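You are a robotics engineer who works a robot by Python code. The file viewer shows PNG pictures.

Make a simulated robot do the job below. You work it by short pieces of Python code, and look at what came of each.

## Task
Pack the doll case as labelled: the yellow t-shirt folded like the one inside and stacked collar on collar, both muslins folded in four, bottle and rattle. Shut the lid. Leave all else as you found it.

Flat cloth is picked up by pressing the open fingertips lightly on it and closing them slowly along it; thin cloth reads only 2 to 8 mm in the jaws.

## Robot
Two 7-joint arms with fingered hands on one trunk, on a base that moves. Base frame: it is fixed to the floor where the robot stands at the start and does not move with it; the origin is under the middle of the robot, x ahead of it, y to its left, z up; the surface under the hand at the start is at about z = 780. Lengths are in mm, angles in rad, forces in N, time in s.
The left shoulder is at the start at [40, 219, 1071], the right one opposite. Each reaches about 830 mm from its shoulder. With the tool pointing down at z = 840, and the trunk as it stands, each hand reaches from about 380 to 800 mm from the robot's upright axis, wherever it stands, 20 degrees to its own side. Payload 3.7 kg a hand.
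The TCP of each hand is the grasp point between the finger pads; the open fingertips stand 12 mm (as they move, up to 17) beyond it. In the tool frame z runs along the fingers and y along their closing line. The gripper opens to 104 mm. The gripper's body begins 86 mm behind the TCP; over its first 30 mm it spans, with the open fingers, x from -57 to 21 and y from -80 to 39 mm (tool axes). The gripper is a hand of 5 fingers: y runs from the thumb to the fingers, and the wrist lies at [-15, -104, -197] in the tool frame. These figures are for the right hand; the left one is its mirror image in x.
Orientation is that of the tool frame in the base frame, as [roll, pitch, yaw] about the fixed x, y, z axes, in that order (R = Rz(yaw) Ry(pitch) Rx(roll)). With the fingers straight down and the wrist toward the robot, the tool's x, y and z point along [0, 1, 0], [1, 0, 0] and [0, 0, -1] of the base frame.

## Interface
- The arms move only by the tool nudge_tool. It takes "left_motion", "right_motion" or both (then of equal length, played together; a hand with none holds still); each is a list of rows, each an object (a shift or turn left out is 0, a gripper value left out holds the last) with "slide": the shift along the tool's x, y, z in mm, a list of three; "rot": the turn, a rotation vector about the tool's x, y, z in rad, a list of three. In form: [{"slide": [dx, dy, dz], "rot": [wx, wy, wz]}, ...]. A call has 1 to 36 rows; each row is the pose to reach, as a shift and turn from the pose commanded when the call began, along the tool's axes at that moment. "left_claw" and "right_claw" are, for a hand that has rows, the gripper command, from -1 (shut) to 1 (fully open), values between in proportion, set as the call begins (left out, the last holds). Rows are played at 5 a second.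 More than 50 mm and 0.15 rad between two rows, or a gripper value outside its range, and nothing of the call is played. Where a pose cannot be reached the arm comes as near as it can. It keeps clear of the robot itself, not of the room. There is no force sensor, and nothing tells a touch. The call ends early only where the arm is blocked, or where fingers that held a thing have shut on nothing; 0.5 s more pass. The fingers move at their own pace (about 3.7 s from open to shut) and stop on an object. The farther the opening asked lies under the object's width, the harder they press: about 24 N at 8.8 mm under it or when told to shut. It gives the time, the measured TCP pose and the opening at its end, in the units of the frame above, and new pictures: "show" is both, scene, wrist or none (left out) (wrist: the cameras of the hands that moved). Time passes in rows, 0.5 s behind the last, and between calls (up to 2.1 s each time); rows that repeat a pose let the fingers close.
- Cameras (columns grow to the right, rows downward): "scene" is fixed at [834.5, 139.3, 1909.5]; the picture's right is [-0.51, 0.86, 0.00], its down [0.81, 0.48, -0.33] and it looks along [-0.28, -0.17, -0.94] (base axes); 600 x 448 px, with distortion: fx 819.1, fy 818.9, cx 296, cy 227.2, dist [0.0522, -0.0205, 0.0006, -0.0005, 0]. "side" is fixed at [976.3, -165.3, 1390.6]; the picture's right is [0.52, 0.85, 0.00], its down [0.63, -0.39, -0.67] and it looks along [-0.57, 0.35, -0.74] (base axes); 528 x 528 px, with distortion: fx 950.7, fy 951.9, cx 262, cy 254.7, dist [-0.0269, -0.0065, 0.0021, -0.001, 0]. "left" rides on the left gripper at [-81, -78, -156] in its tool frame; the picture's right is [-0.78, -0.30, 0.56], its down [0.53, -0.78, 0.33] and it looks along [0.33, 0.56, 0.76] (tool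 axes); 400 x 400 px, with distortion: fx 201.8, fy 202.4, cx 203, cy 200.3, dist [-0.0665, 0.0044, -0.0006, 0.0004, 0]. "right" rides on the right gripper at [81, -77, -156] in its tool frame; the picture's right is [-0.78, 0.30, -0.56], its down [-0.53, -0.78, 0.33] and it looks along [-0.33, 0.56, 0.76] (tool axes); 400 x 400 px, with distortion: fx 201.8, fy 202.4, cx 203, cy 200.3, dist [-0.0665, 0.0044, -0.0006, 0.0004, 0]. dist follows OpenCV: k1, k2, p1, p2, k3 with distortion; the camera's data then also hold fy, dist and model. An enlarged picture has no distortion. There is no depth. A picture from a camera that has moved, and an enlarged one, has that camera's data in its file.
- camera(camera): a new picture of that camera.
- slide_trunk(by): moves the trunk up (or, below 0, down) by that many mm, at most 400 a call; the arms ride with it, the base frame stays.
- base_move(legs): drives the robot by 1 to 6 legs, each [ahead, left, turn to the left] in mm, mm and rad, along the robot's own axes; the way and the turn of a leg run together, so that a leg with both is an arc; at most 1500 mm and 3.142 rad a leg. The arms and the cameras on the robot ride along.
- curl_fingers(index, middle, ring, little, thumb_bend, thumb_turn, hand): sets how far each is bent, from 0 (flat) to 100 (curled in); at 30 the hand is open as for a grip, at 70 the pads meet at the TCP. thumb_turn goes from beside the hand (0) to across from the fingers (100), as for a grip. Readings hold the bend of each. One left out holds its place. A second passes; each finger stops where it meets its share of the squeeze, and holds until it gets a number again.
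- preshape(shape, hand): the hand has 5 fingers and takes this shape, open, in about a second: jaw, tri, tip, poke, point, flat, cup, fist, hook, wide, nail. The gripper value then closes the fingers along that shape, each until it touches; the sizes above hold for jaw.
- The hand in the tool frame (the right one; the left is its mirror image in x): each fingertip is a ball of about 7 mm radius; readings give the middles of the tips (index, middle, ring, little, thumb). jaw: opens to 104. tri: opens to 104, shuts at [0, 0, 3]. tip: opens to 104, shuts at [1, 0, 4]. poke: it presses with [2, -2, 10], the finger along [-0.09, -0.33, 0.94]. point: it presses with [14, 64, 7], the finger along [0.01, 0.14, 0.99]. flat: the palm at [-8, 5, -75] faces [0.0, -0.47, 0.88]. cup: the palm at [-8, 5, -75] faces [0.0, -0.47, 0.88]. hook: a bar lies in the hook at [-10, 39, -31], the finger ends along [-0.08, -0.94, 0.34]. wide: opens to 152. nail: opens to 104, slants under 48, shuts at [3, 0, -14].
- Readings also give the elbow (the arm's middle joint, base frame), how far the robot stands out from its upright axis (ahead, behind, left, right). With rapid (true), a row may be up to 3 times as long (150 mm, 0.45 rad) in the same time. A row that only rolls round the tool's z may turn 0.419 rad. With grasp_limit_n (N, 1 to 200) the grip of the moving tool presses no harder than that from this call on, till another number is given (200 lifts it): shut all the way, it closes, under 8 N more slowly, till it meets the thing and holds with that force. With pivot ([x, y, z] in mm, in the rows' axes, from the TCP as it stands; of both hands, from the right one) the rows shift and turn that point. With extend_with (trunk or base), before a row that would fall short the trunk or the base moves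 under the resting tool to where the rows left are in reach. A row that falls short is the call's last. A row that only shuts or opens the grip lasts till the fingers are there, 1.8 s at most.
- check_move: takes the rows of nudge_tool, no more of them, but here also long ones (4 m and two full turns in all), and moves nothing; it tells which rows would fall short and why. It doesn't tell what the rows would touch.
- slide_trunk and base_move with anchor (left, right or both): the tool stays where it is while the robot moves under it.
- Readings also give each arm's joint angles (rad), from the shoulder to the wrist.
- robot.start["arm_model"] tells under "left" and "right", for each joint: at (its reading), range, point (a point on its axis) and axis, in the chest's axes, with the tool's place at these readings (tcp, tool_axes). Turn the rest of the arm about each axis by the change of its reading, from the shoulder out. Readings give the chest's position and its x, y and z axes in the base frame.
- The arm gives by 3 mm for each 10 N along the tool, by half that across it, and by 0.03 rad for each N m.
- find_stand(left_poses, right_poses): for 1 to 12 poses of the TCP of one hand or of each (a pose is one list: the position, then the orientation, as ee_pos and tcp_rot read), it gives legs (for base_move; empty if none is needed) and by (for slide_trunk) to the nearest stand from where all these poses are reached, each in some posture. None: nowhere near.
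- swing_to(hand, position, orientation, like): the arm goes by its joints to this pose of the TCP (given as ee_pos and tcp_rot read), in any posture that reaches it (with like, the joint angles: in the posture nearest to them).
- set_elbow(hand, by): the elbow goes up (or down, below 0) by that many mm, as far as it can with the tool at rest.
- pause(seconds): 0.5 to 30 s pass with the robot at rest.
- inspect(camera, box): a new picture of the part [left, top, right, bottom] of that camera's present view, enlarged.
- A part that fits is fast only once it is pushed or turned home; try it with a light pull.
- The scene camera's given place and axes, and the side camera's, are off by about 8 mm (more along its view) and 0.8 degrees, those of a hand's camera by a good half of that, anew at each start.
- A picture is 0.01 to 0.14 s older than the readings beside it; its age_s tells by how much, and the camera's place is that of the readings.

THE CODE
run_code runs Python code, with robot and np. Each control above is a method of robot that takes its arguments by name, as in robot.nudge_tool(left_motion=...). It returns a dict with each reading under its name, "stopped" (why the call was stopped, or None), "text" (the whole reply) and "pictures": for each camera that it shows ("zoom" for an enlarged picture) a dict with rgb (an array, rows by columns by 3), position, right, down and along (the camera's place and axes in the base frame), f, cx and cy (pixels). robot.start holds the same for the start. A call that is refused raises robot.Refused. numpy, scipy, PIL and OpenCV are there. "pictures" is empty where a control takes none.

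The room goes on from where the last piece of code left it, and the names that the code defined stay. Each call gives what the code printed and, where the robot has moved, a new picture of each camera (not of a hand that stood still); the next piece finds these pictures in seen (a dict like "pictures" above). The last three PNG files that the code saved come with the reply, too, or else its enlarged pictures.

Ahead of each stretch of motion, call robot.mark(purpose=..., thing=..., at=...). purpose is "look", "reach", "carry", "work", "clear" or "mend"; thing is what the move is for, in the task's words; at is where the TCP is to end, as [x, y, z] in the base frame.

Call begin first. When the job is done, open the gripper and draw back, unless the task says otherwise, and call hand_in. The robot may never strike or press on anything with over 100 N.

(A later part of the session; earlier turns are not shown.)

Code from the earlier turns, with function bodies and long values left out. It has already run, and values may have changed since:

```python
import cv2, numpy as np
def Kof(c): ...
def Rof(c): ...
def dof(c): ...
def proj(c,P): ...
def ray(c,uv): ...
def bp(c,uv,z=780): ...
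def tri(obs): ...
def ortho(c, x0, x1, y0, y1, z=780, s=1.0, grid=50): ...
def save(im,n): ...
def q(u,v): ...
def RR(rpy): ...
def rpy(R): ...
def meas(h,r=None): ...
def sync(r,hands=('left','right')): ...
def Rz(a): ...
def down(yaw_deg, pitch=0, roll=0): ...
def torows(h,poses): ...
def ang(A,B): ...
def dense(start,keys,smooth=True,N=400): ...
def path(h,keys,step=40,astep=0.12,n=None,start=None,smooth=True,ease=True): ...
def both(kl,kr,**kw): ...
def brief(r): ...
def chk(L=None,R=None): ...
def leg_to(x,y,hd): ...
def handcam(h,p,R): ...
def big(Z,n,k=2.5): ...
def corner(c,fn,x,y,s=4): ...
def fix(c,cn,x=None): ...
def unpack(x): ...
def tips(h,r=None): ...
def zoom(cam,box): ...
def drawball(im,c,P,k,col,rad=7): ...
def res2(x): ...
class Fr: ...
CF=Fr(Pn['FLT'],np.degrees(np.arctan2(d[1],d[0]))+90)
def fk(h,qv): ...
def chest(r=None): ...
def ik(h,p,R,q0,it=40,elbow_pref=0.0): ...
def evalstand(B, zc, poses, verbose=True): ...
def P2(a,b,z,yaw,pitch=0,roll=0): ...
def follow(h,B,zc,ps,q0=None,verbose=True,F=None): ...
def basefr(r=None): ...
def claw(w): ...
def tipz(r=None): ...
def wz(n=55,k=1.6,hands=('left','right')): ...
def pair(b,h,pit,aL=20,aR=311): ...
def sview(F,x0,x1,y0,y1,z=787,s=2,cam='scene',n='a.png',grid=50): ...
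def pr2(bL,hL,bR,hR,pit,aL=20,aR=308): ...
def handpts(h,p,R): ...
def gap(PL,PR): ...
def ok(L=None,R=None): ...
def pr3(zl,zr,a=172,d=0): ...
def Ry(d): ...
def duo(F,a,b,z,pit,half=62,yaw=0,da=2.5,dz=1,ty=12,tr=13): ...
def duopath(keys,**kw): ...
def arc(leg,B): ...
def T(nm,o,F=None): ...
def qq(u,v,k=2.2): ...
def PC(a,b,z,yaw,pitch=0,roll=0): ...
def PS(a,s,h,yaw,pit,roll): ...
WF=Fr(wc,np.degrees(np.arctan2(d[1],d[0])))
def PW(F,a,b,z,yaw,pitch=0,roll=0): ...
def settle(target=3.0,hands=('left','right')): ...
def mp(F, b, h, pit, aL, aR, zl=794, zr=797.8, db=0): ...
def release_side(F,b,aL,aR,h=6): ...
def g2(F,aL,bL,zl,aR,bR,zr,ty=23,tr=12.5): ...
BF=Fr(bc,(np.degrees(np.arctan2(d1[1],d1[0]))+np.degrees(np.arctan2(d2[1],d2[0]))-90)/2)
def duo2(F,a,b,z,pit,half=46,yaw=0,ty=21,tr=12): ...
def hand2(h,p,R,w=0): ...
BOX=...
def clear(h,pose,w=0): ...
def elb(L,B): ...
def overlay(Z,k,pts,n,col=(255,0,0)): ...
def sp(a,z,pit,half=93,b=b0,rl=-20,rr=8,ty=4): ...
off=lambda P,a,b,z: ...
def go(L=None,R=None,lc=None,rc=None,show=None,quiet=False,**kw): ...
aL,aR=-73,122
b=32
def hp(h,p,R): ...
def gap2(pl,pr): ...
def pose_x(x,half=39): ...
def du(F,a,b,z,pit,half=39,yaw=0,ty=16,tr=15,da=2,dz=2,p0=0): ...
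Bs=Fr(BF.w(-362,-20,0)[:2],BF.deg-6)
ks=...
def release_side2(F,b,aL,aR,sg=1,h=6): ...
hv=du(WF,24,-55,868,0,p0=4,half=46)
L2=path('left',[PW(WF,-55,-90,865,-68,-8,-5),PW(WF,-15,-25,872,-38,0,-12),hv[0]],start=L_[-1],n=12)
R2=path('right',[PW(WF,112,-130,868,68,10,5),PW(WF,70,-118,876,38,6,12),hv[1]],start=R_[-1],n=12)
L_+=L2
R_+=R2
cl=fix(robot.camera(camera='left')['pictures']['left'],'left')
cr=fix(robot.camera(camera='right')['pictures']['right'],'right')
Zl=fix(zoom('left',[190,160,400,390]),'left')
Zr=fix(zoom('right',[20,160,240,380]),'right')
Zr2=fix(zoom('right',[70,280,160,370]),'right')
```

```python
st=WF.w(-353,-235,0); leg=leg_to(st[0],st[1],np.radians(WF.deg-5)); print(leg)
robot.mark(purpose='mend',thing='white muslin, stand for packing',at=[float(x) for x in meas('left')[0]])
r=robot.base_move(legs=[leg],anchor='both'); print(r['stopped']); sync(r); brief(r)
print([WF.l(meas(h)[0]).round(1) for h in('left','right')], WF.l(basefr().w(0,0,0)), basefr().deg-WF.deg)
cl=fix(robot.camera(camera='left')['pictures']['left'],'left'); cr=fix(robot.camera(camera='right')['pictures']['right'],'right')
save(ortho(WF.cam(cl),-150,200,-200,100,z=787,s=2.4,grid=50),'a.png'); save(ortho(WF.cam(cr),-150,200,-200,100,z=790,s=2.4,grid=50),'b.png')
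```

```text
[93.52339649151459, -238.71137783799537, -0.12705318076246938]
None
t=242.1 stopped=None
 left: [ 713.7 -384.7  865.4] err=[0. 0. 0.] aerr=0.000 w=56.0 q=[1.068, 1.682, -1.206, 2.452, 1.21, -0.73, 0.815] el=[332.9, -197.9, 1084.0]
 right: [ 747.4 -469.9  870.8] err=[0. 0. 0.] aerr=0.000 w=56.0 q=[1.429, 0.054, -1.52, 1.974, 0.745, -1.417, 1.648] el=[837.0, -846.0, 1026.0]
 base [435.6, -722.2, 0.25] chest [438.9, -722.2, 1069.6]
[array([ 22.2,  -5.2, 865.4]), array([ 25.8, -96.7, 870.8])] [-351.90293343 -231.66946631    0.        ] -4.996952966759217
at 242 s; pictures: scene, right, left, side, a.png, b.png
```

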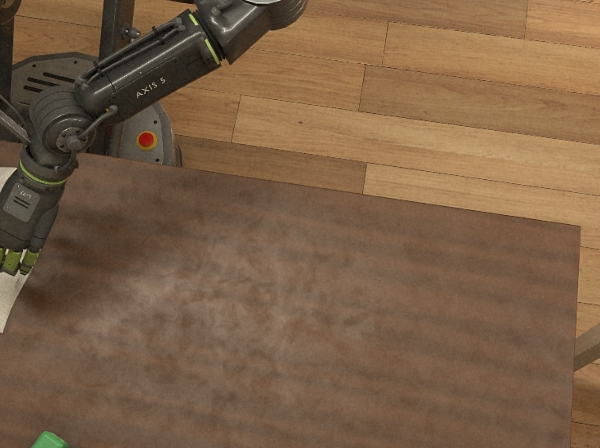

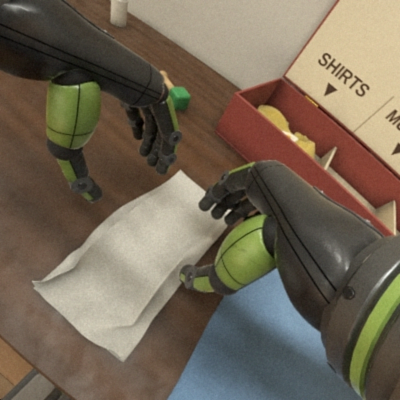

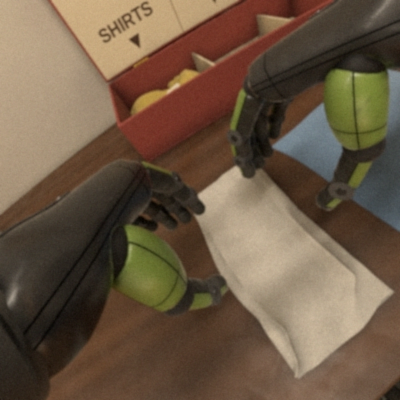

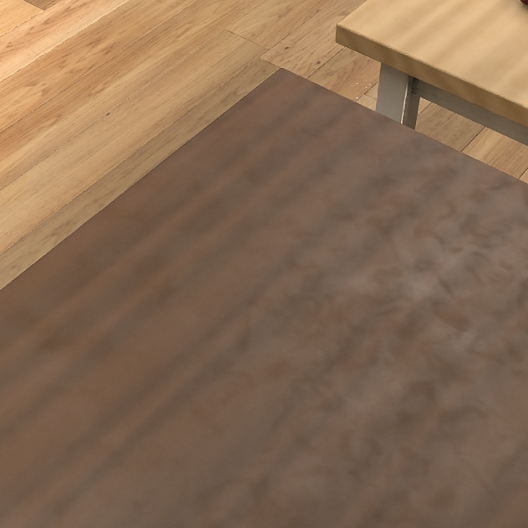

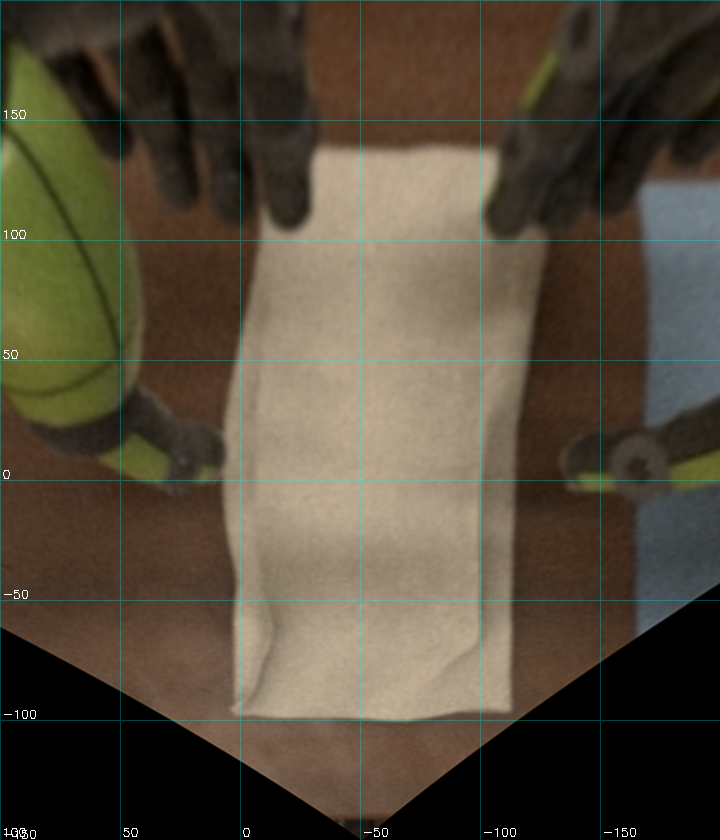

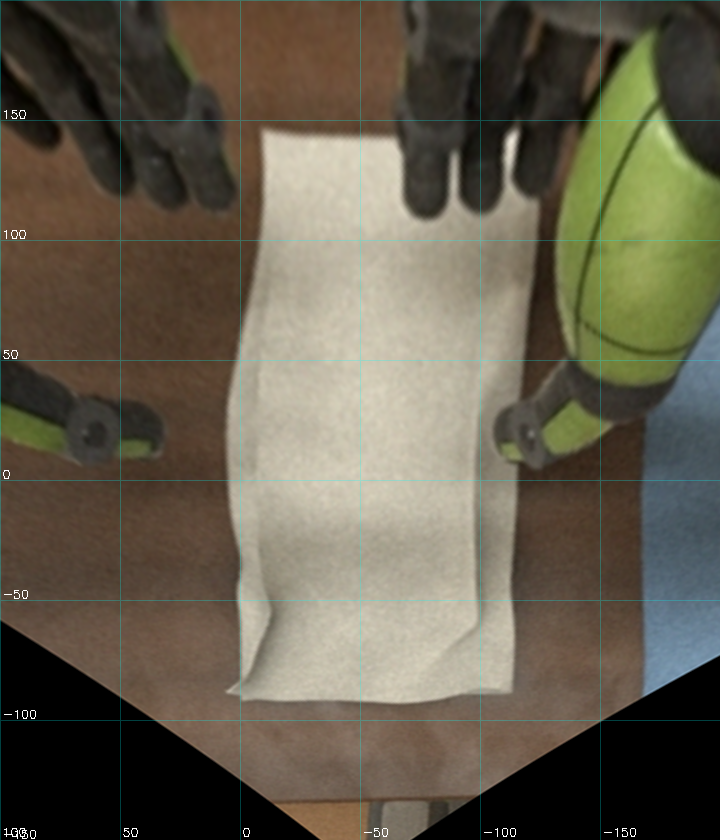

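```python
robot.mark(purpose='mend',thing='white muslin, pinch for second fold',at=[float(x) for x in WF.w(20.5,-23.5,794)])
def d3(F,a,b,z,pit,p0=4,half=37,yaw=0,da=3.5,dz=2.2,ty=14,tr=17): return du(F,a,b,z,pit,half=half,yaw=yaw,ty=ty,tr=tr,da=da,dz=dz,p0=p0)
g=d3(WF,24,-60.5,795.8,0,p0=3.6)
L_,R_=duopath([d3(WF,24,-59,820,0,half=38),g],step=22)
print([round(gap2(a_,b_)[0]) for a_,b_ in zip(L_,R_)])
ok(L_,R_)
r=go(L_,R_); tipz(); s=settle()
print([WF.l(t).round(0) for t in tips('left')],[WF.l(t).round(0) for t in tips('right')])
wz(75,2.0)
```

```text
[23, 18, 16, 14, 13]
t=243.7 stopped=None
 left: [ 718.  -402.8  795.2] err=[-0.2 -0.3  1.6] aerr=0.004 w=56.0 q=[0.927, 1.571, -1.365, 2.421, 0.756, -0.62, 1.122] el=[360.9, -191.0, 1061.8]
 right: [ 748.5 -470.4  798.8] err=[-0.7 -0.3  0.8] aerr=0.003 w=55.7 q=[1.29, 0.08, -1.649, 1.937, 0.55, -1.314, 1.724] el=[828.8, -856.2, 981.0]
 base [435.6, -722.2, 0.25] chest [438.7, -722.9, 1069.9]
  left tips z-7 [787.8 783.1 782.3 789.6 782.2] bend [48.0, 49.0, 48.0, 48.0, 50.0, 100.0] tool [[-5.2, 34.7, 4.4], [11.5, 35.3, 4.3], [0.2, -35.8, 3.8]]
  right tips z-7 [791.4 786.2 785.6 792.7 786.4] bend [49.0, 48.0, 48.0, 49.0, 49.0, 100.0] tool [[5.6, 34.9, 4.4], [-11.1, 36.0, 4.7], [0.0, -35.7, 3.4]]
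left give 1.6
right give 0.8
[array([ 52., -38., 795.]), array([ 57., -23., 790.]), array([ 62.,  -7., 789.]), array([ 68.,   9., 797.]), array([-14., -16., 789.])] [array([ 59., -83., 798.]), array([ 64., -98., 793.]), array([  69., -114.,  793.]), array([  73., -131.,  800.]), array([  -8., -105.,  793.])]
at 244 s; pictures: scene, right, left, side, left.png, right.png
```

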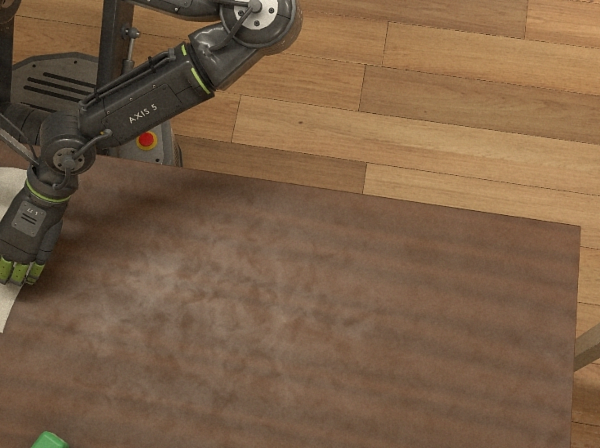

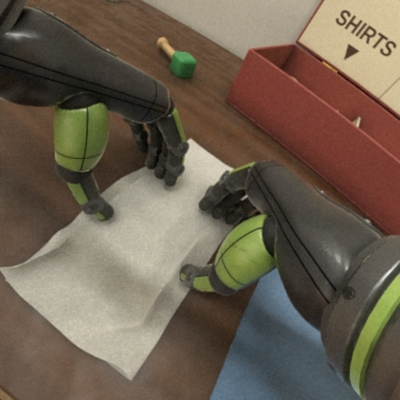

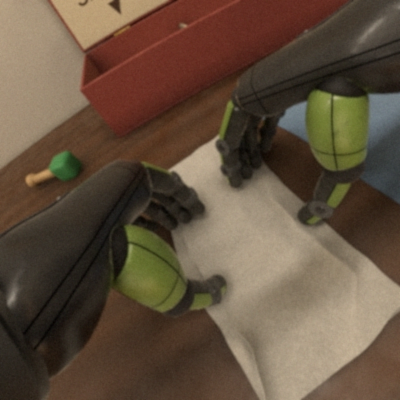

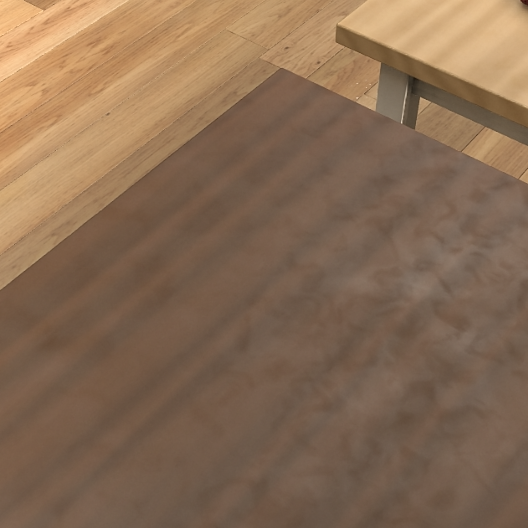

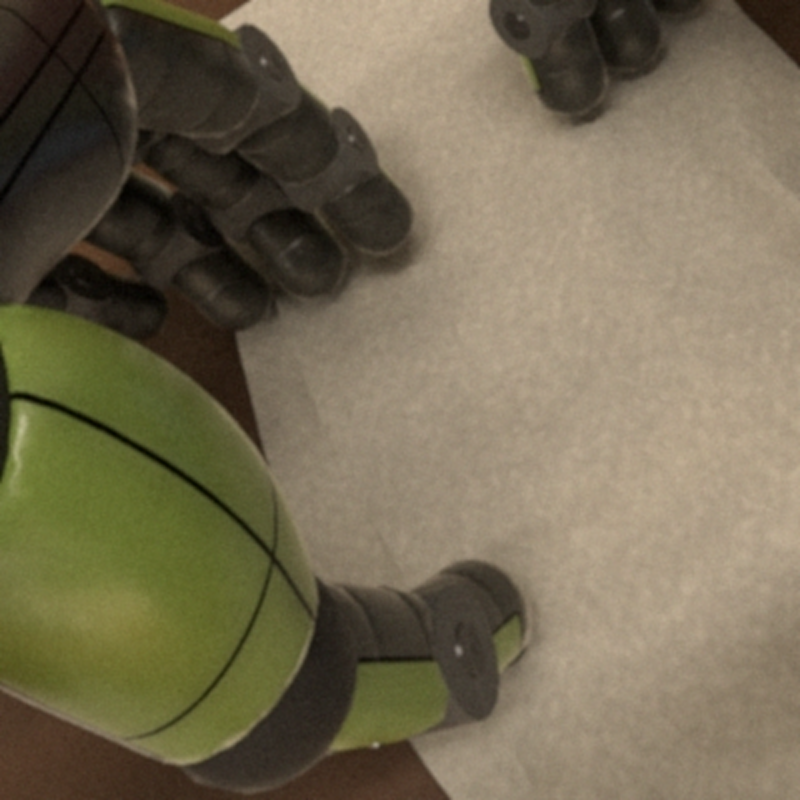

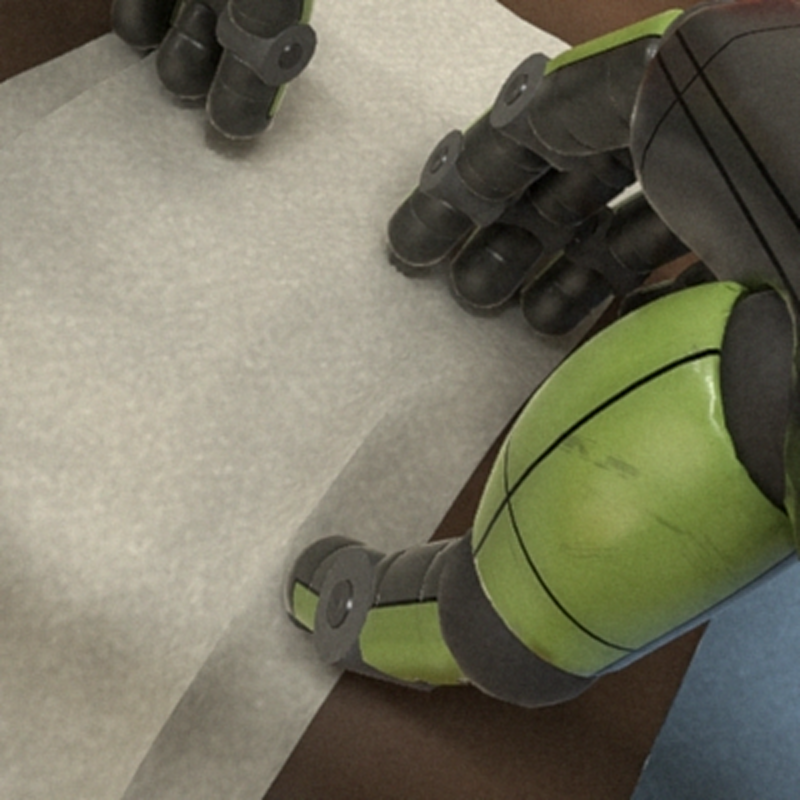

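```python
def close_rows(F,a,b,zl,zr,n=12,w0=56,**kw):
    L_=[];R_=[]
    for i in range(1,n+1):
        y=max(w0-5.6*(i+0.6),0)/2+7; p=min(8.0,np.degrees(np.arctan(4.4/(2*y))))
        k=d3(F,a,b,(zl+zr)/2,0,p0=p,dz=(zr-zl)/2,**kw); L_.append(k[0]); R_.append(k[1])
    return L_,R_
zl,zr=s['left'][0][2],s['right'][0][2]; print(zl,zr)
L_,R_=close_rows(WF,24,-60.5,zl,zr)
ok(L_,R_)
r=go(L_,R_,lc=-1,rc=-1); tipz()
wz(60,2.0)
big(robot.camera(camera='right')['pictures']['right'],'a.png',2)
```

```text
792.2 795.8
t=246.6 stopped=None
 left: [ 719.9 -403.1  796.7] err=[ 1.7 -0.6  4.5] aerr=0.014 w=0.0 q=[0.899, 1.597, -1.395, 2.438, 0.552, -0.545, 1.248] el=[353.7, -192.0, 1065.9]
 right: [ 750.1 -470.1  800.5] err=[ 0.9 -0.   4.7] aerr=0.008 w=0.0 q=[1.278, 0.082, -1.679, 1.97, 0.435, -1.332, 1.758] el=[828.1, -856.8, 976.1]
 base [435.7, -722.1, 0.248] chest [438.9, -723.4, 1069.9]
  left tips z-7 [788.5 784.9 782.  789.3 785.6] bend [71.0, 73.0, 71.0, 72.0, 61.0, 100.0] tool [[-5.6, -1.8, 2.7], [9.8, -2.1, 1.8], [-2.1, -15.9, 2.5]]
  right tips z-7 [792.  786.5 785.7 792.8 789.4] bend [71.0, 72.0, 72.0, 72.0, 62.0, 100.0] tool [[5.5, 0.1, 3.3], [-11.6, -1.0, 3.7], [0.8, -14.8, 2.3]]
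at 247 s; pictures: scene, right, left, side, left.png, right.png, a.png
```

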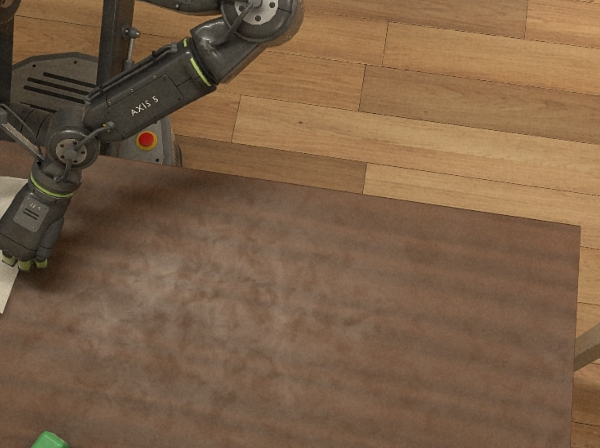

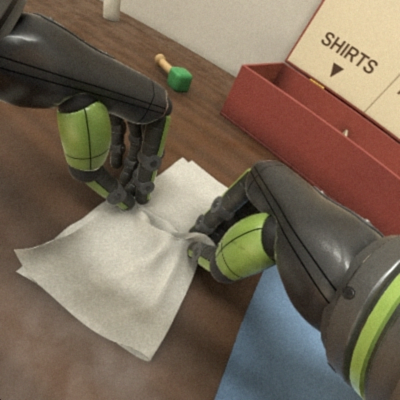

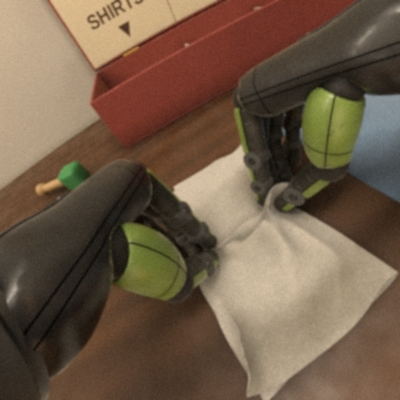

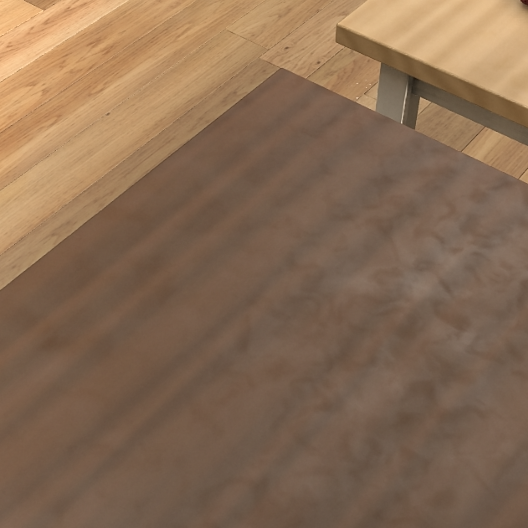

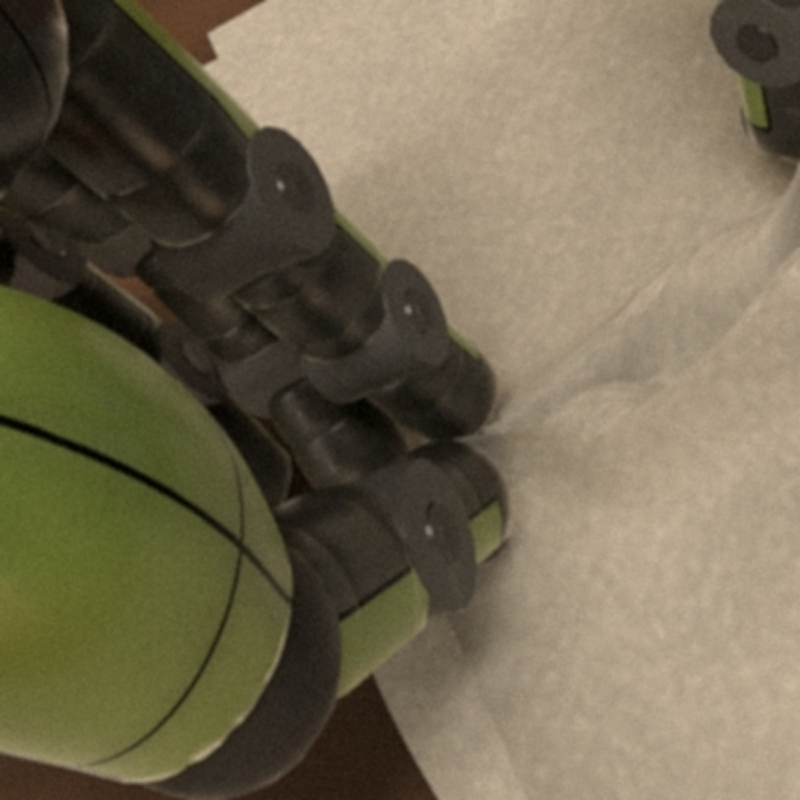

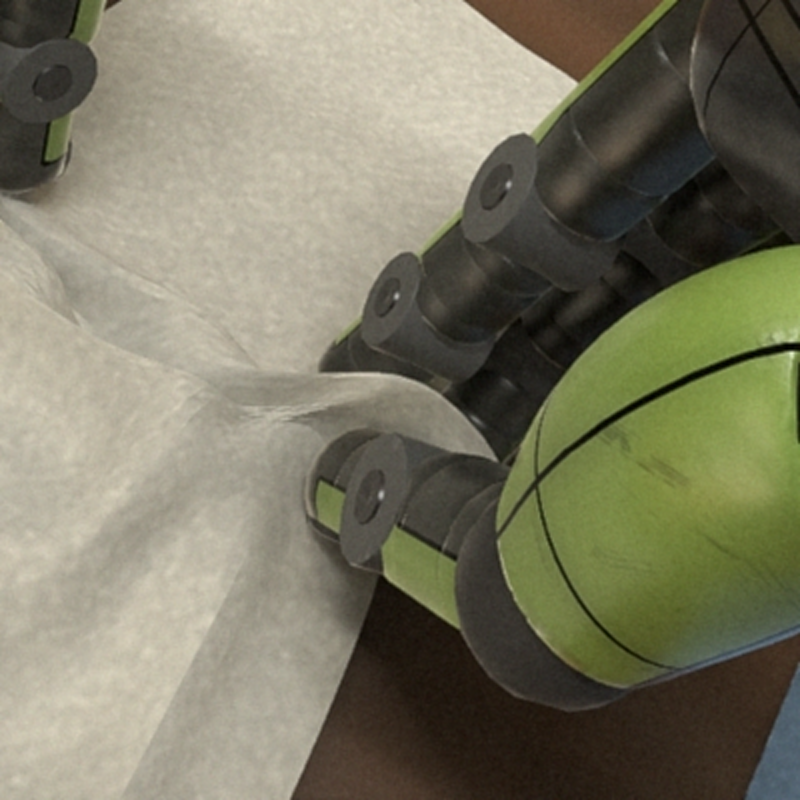

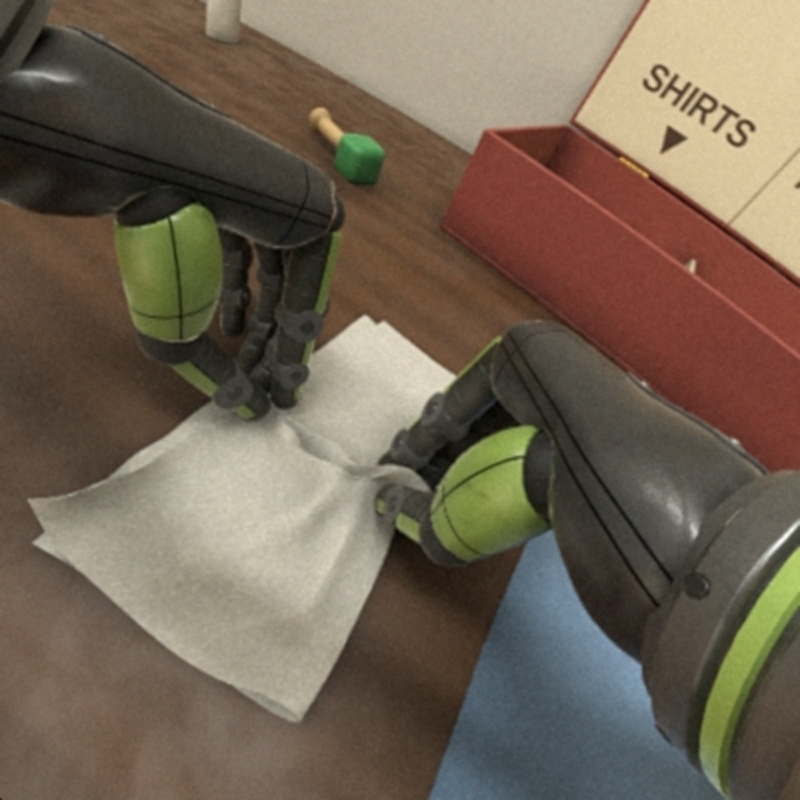

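```python
Zr=fix(zoom('right',[95,170,175,250]),'right'); big(Zr,'a.png',2.2)
Zs=fix(zoom('scene',[0,170,150,320]),'scene'); big(Zs,'b.png',1.8)
Zl=fix(zoom('left',[190,170,320,300]),'left'); big(Zl,'c.png',2.2)
```

```text
at 247 s; pictures: a.png, b.png, c.png
```

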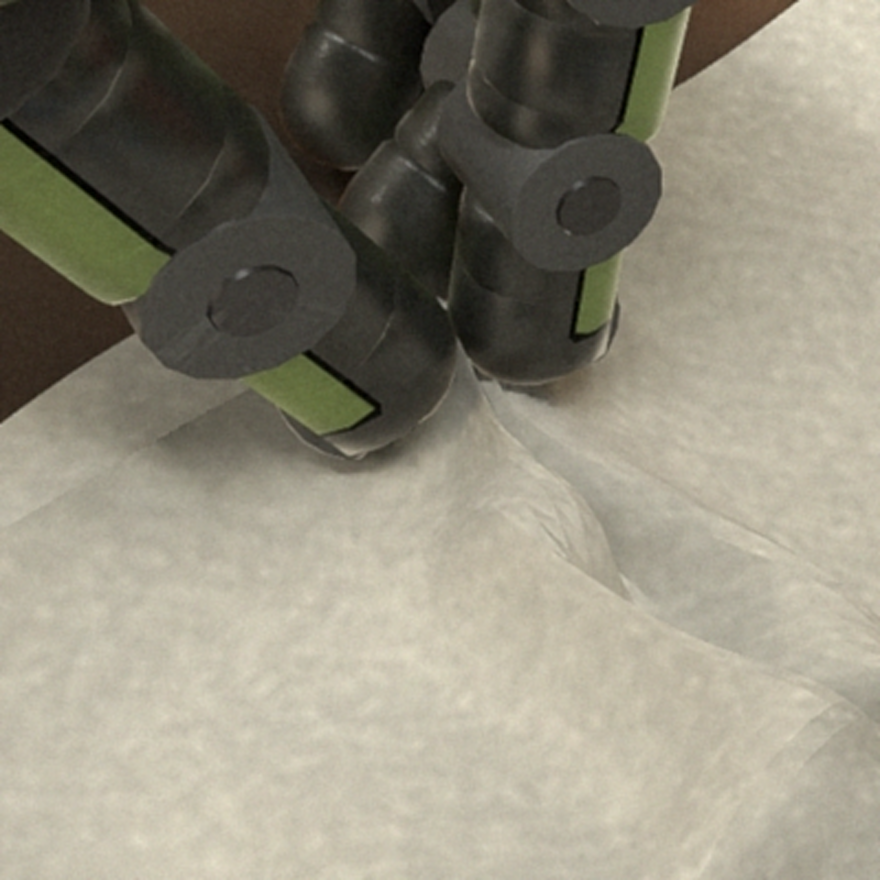

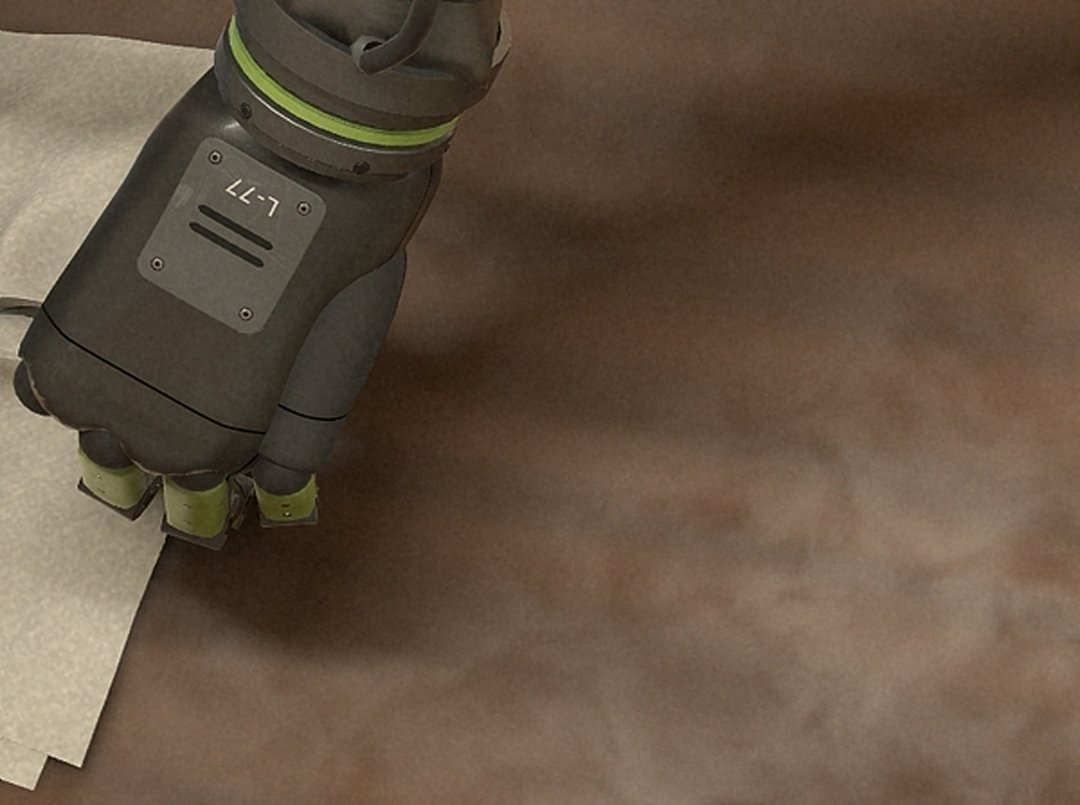

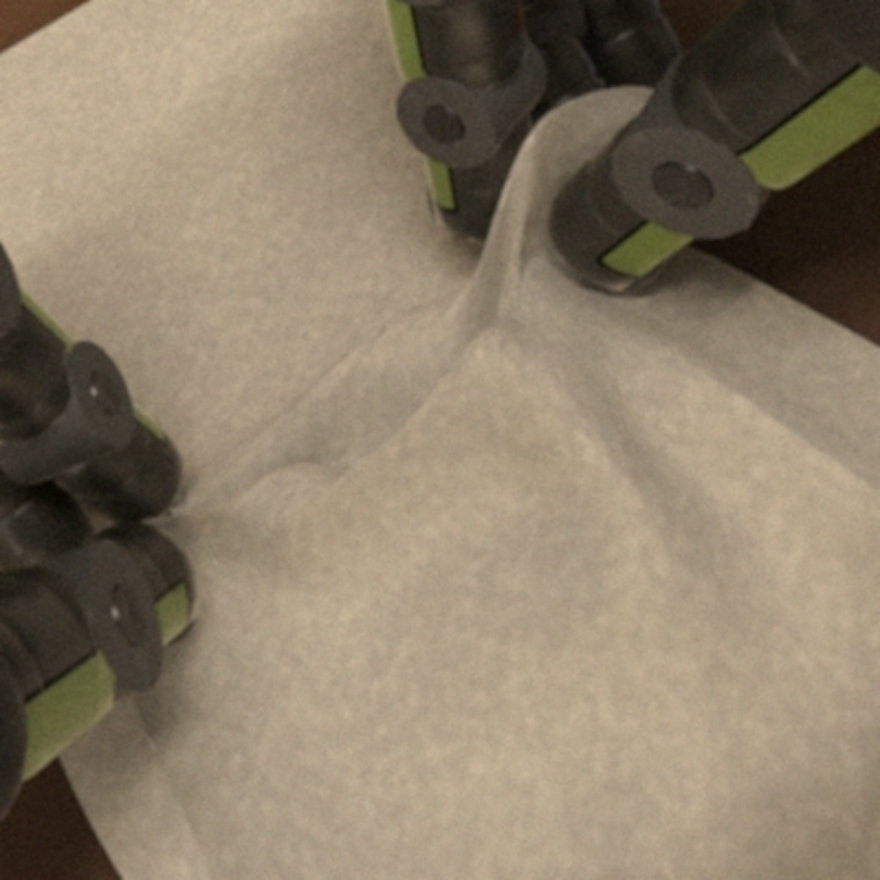

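```python
robot.mark(purpose='mend',thing='white muslin, deeper left pinch',at=[float(x) for x in WF.w(20.5,-23.5,808)])
L_=[];R_=[]
for i in range(1,11):
    t=min(1,i/8); zl_=792.2+min(14,[0,3,6,9,11,13,14,14,14,14,14][i]); zr_=795.8+33*max(0,min(1,(i-2)/7))
    kl=d3(WF,24,-60.5,zl_,0,p0=8-4.4*t,dz=0)[0]; kr=d3(WF,24,-60.5,zr_,0,p0=8-4*t,dz=0)[1]
    L_.append(kl); R_.append(kr)
print([round(gap2(a_,b_)[0]) for a_,b_ in zip(L_,R_)])
ok(L_,R_)
r=go(L_,R_,lc=claw(56))
Zr=fix(zoom('right',[0,150,240,390]),'right'); big(Zr,'a.png',2.4)
Zl=fix(zoom('left',[160,130,400,370]),'left'); big(Zl,'b.png',2.4)
```

```text
[18, 18, 17, 16, 16, 15, 15, 16, 17, 17]
t=249.7 stopped=None
 left: [ 719.1 -403.9  806.2] err=[ 0.9 -1.4  0. ] aerr=0.003 w=56.0 q=[0.937, 1.58, -1.328, 2.435, 0.815, -0.646, 1.096] el=[360.1, -191.0, 1063.7]
 right: [ 749.7 -471.6  828.2] err=[ 0.5 -1.5 -0.6] aerr=0.005 w=0.0 q=[1.326, 0.08, -1.59, 1.972, 0.602, -1.368, 1.698] el=[832.1, -856.1, 993.0]
 base [435.6, -722.2, 0.25] chest [439.1, -722.6, 1069.7]
at 250 s; pictures: scene, right, left, side, a.png, b.png
```

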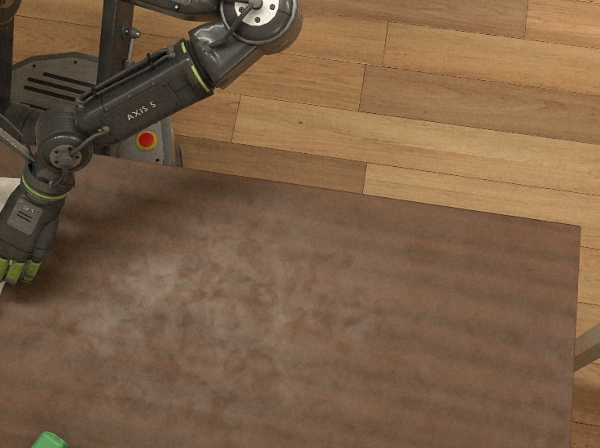

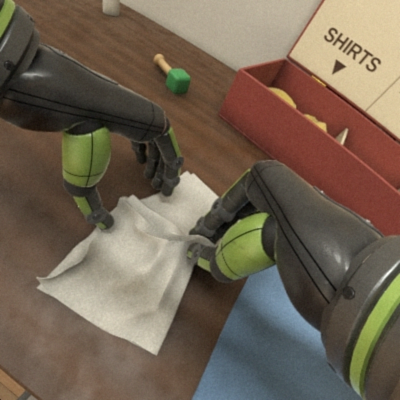

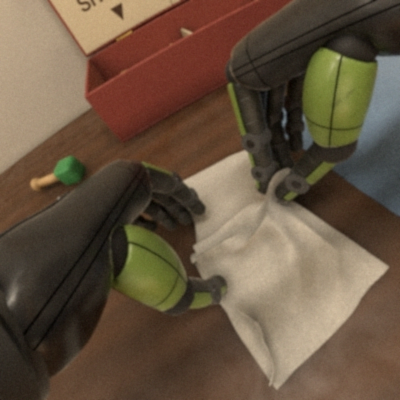

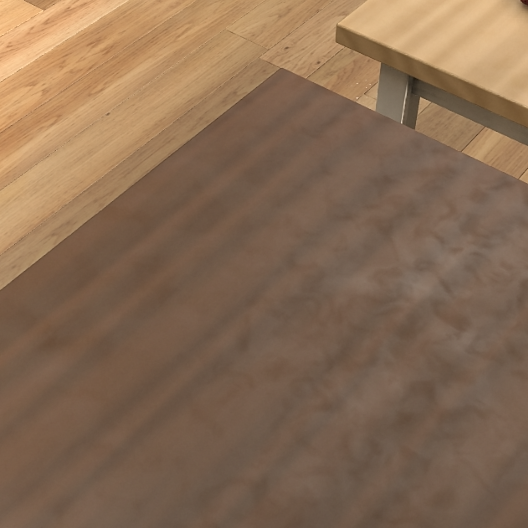

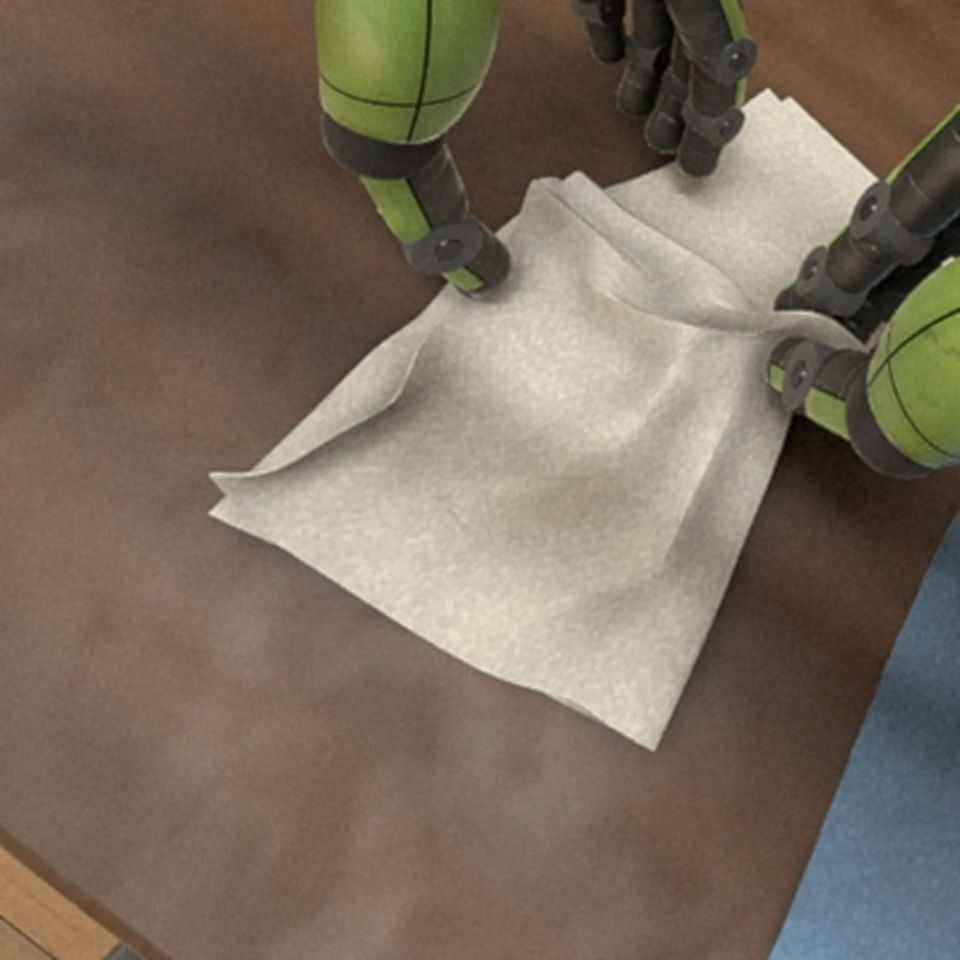

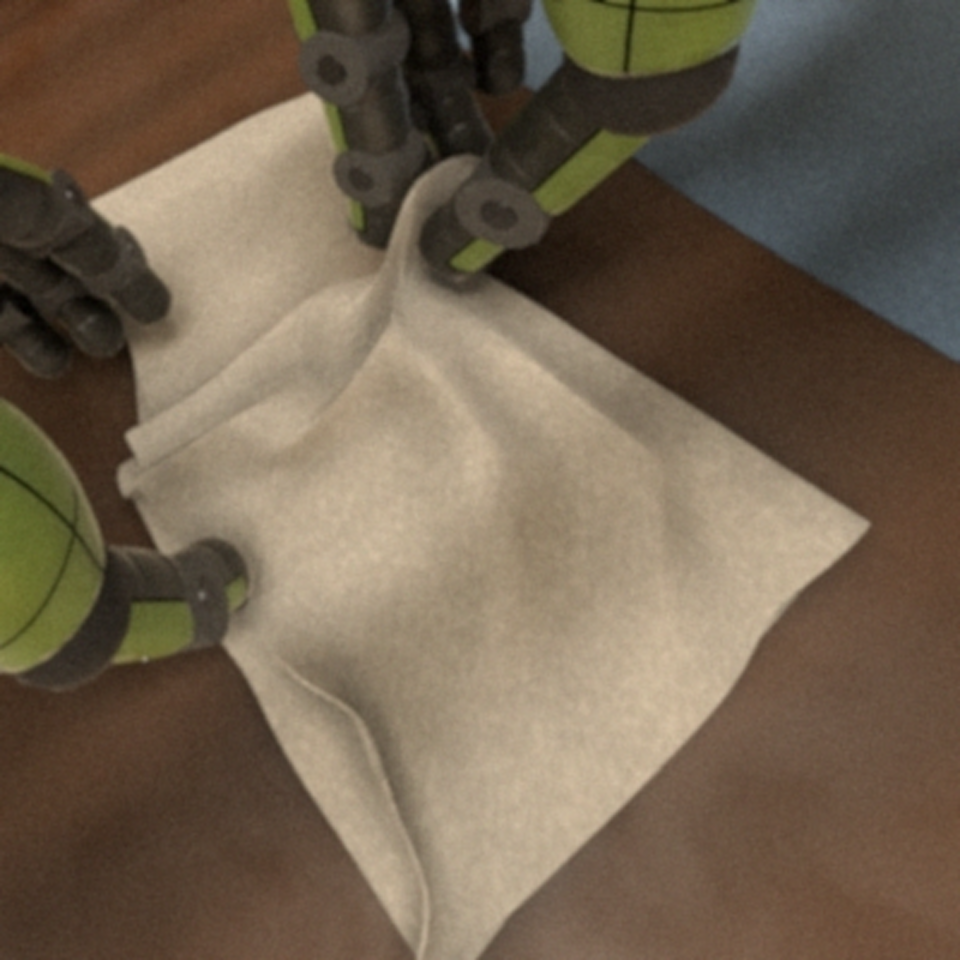

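```python
k=2.4
A=T('crest near',[(Zr,qq(535,182,k)),(Zl,qq(122,470,k))],WF)
B_=T('crest far',[(Zr,qq(580,173,k)),(Zl,qq(127,435,k))],WF)
C_=T('mid crest',[(Zr,qq(720,328,k)),(Zl,qq(385,325,k))],WF)
D_=T('near-left',[(Zr,qq(400,398,k)),(Zl,qq(352,712,k))],WF)
E_=T('near-right',[(Zr,qq(655,749,k)),(Zl,qq(871,524,k))],WF)
for nm,c,uv in (('far edge L',Zl,qq(130,360,k)),('far edge R',Zr,qq(680,165,k)),('near edge L',Zl,qq(228,645,k)),('near edge R',Zr,qq(445,288,k)),('far corner',Zr,qq(767,90,k)),('near corner',Zr,qq(210,514,k))):
    print(nm,WF.l(bp(c,uv,787)).round(0))
print([WF.l(t).round(0) for t in tips('left')],[WF.l(t).round(0) for t in tips('right')])
```

```text
crest near [ 17.2 -10.6 808.4] [1.6 1.6]
crest far [ 30.7 -14.5 800. ] [3.4 3.4]
mid crest [  8.2 -79.5 815.6] [5. 5.]
near-left [-46.4 -25.1 794.4] [3.3 3.3]
near-right [ -70.7 -124.1  794.1] [4.4 4.4]
far edge L [ 54. -25. 787.]
far edge R [ 67. -30. 787.]
near edge L [-24.  -9. 787.]
near edge R [-14.  -8. 787.]
far corner [121. -33. 787.]
near corner [-83. -13. 787.]
[array([ 53., -40., 807.]), array([ 57., -25., 801.]), array([ 62.,  -9., 800.]), array([ 68.,   9., 807.]), array([-15., -17., 801.])] [array([ 25., -94., 826.]), array([  30., -109.,  821.]), array([  33., -124.,  820.]), array([  41., -141.,  827.]), array([  11., -101.,  825.])]
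at 250 s; pictures: none, as the robot has not moved
```

```python
Lp=lambda z,p:PW(WF,22,-33,z,-16,p,-17)
Rp=PW(WF,27.5,-98.5,829,15,4,21)
L_=[PW(WF,21,-28,806,-15,3.6,-17),Lp(802,3.6),Lp(796,3.6),Lp(793.2,3.6)]
R_=[PW(WF,27.5,-98,829,14.5,4,19.5),Rp,Rp,Rp]
print([round(gap2(a_,b_)[0]) for a_,b_ in zip(L_,R_)])
ok(L_,R_)
r=go(L_,R_,quiet=True); s=settle(2.5,('left',))
zl=s['left'][0][2]
L_=[Lp(zl+min(1,i/10)*0.8,min(7.0,np.degrees(np.arctan(4.4/(2*(max(56-5.6*(i+0.6),0)/2+7)))))) for i in range(1,13)]
ok(L_)
r=go(L_,lc=-1); tipz()
Zr=fix(zoom('right',[70,150,220,300]),'right'); big(Zr,'a.png',2.4)
Zl=fix(zoom('left',[160,150,310,300]),'left'); big(Zl,'b.png',2.4)
```

```text
[24, 27, 30, 29]
left give 2.2
t=253.7 stopped=None
 left: [ 724.6 -412.4  796.9] err=[ 1.9 -1.4  3.2] aerr=0.006 w=0.0 q=[0.89, 1.557, -1.353, 2.431, 0.639, -0.581, 1.178] el=[364.0, -191.1, 1058.0]
 right: [ 750.1 -473.4  828.5] err=[ 0.5 -2.4 -0.5] aerr=0.006 w=0.0 q=[1.311, 0.129, -1.588, 1.993, 0.588, -1.29, 1.714] el=[833.9, -870.9, 987.8]
 base [435.6, -722.2, 0.25] chest [439.0, -723.1, 1069.5]
  left tips z-7 [789.  783.7 781.5 789.2 785.1] bend [70.0, 71.0, 72.0, 72.0, 69.0, 100.0] tool [[-5.8, 2.9, 3.1], [8.7, -0.4, 3.8], [-0.3, -11.4, 3.6]]
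  right tips z-7 [820.2 813.1 812.  817.7 818.4] bend [71.0, 71.0, 72.0, 72.0, 63.0, 100.0] tool [[5.3, -1.6, 3.3], [-10.5, -0.7, 4.9], [1.7, -16.4, 2.7]]
at 254 s; pictures: scene, right, left, side, a.png, b.png
```

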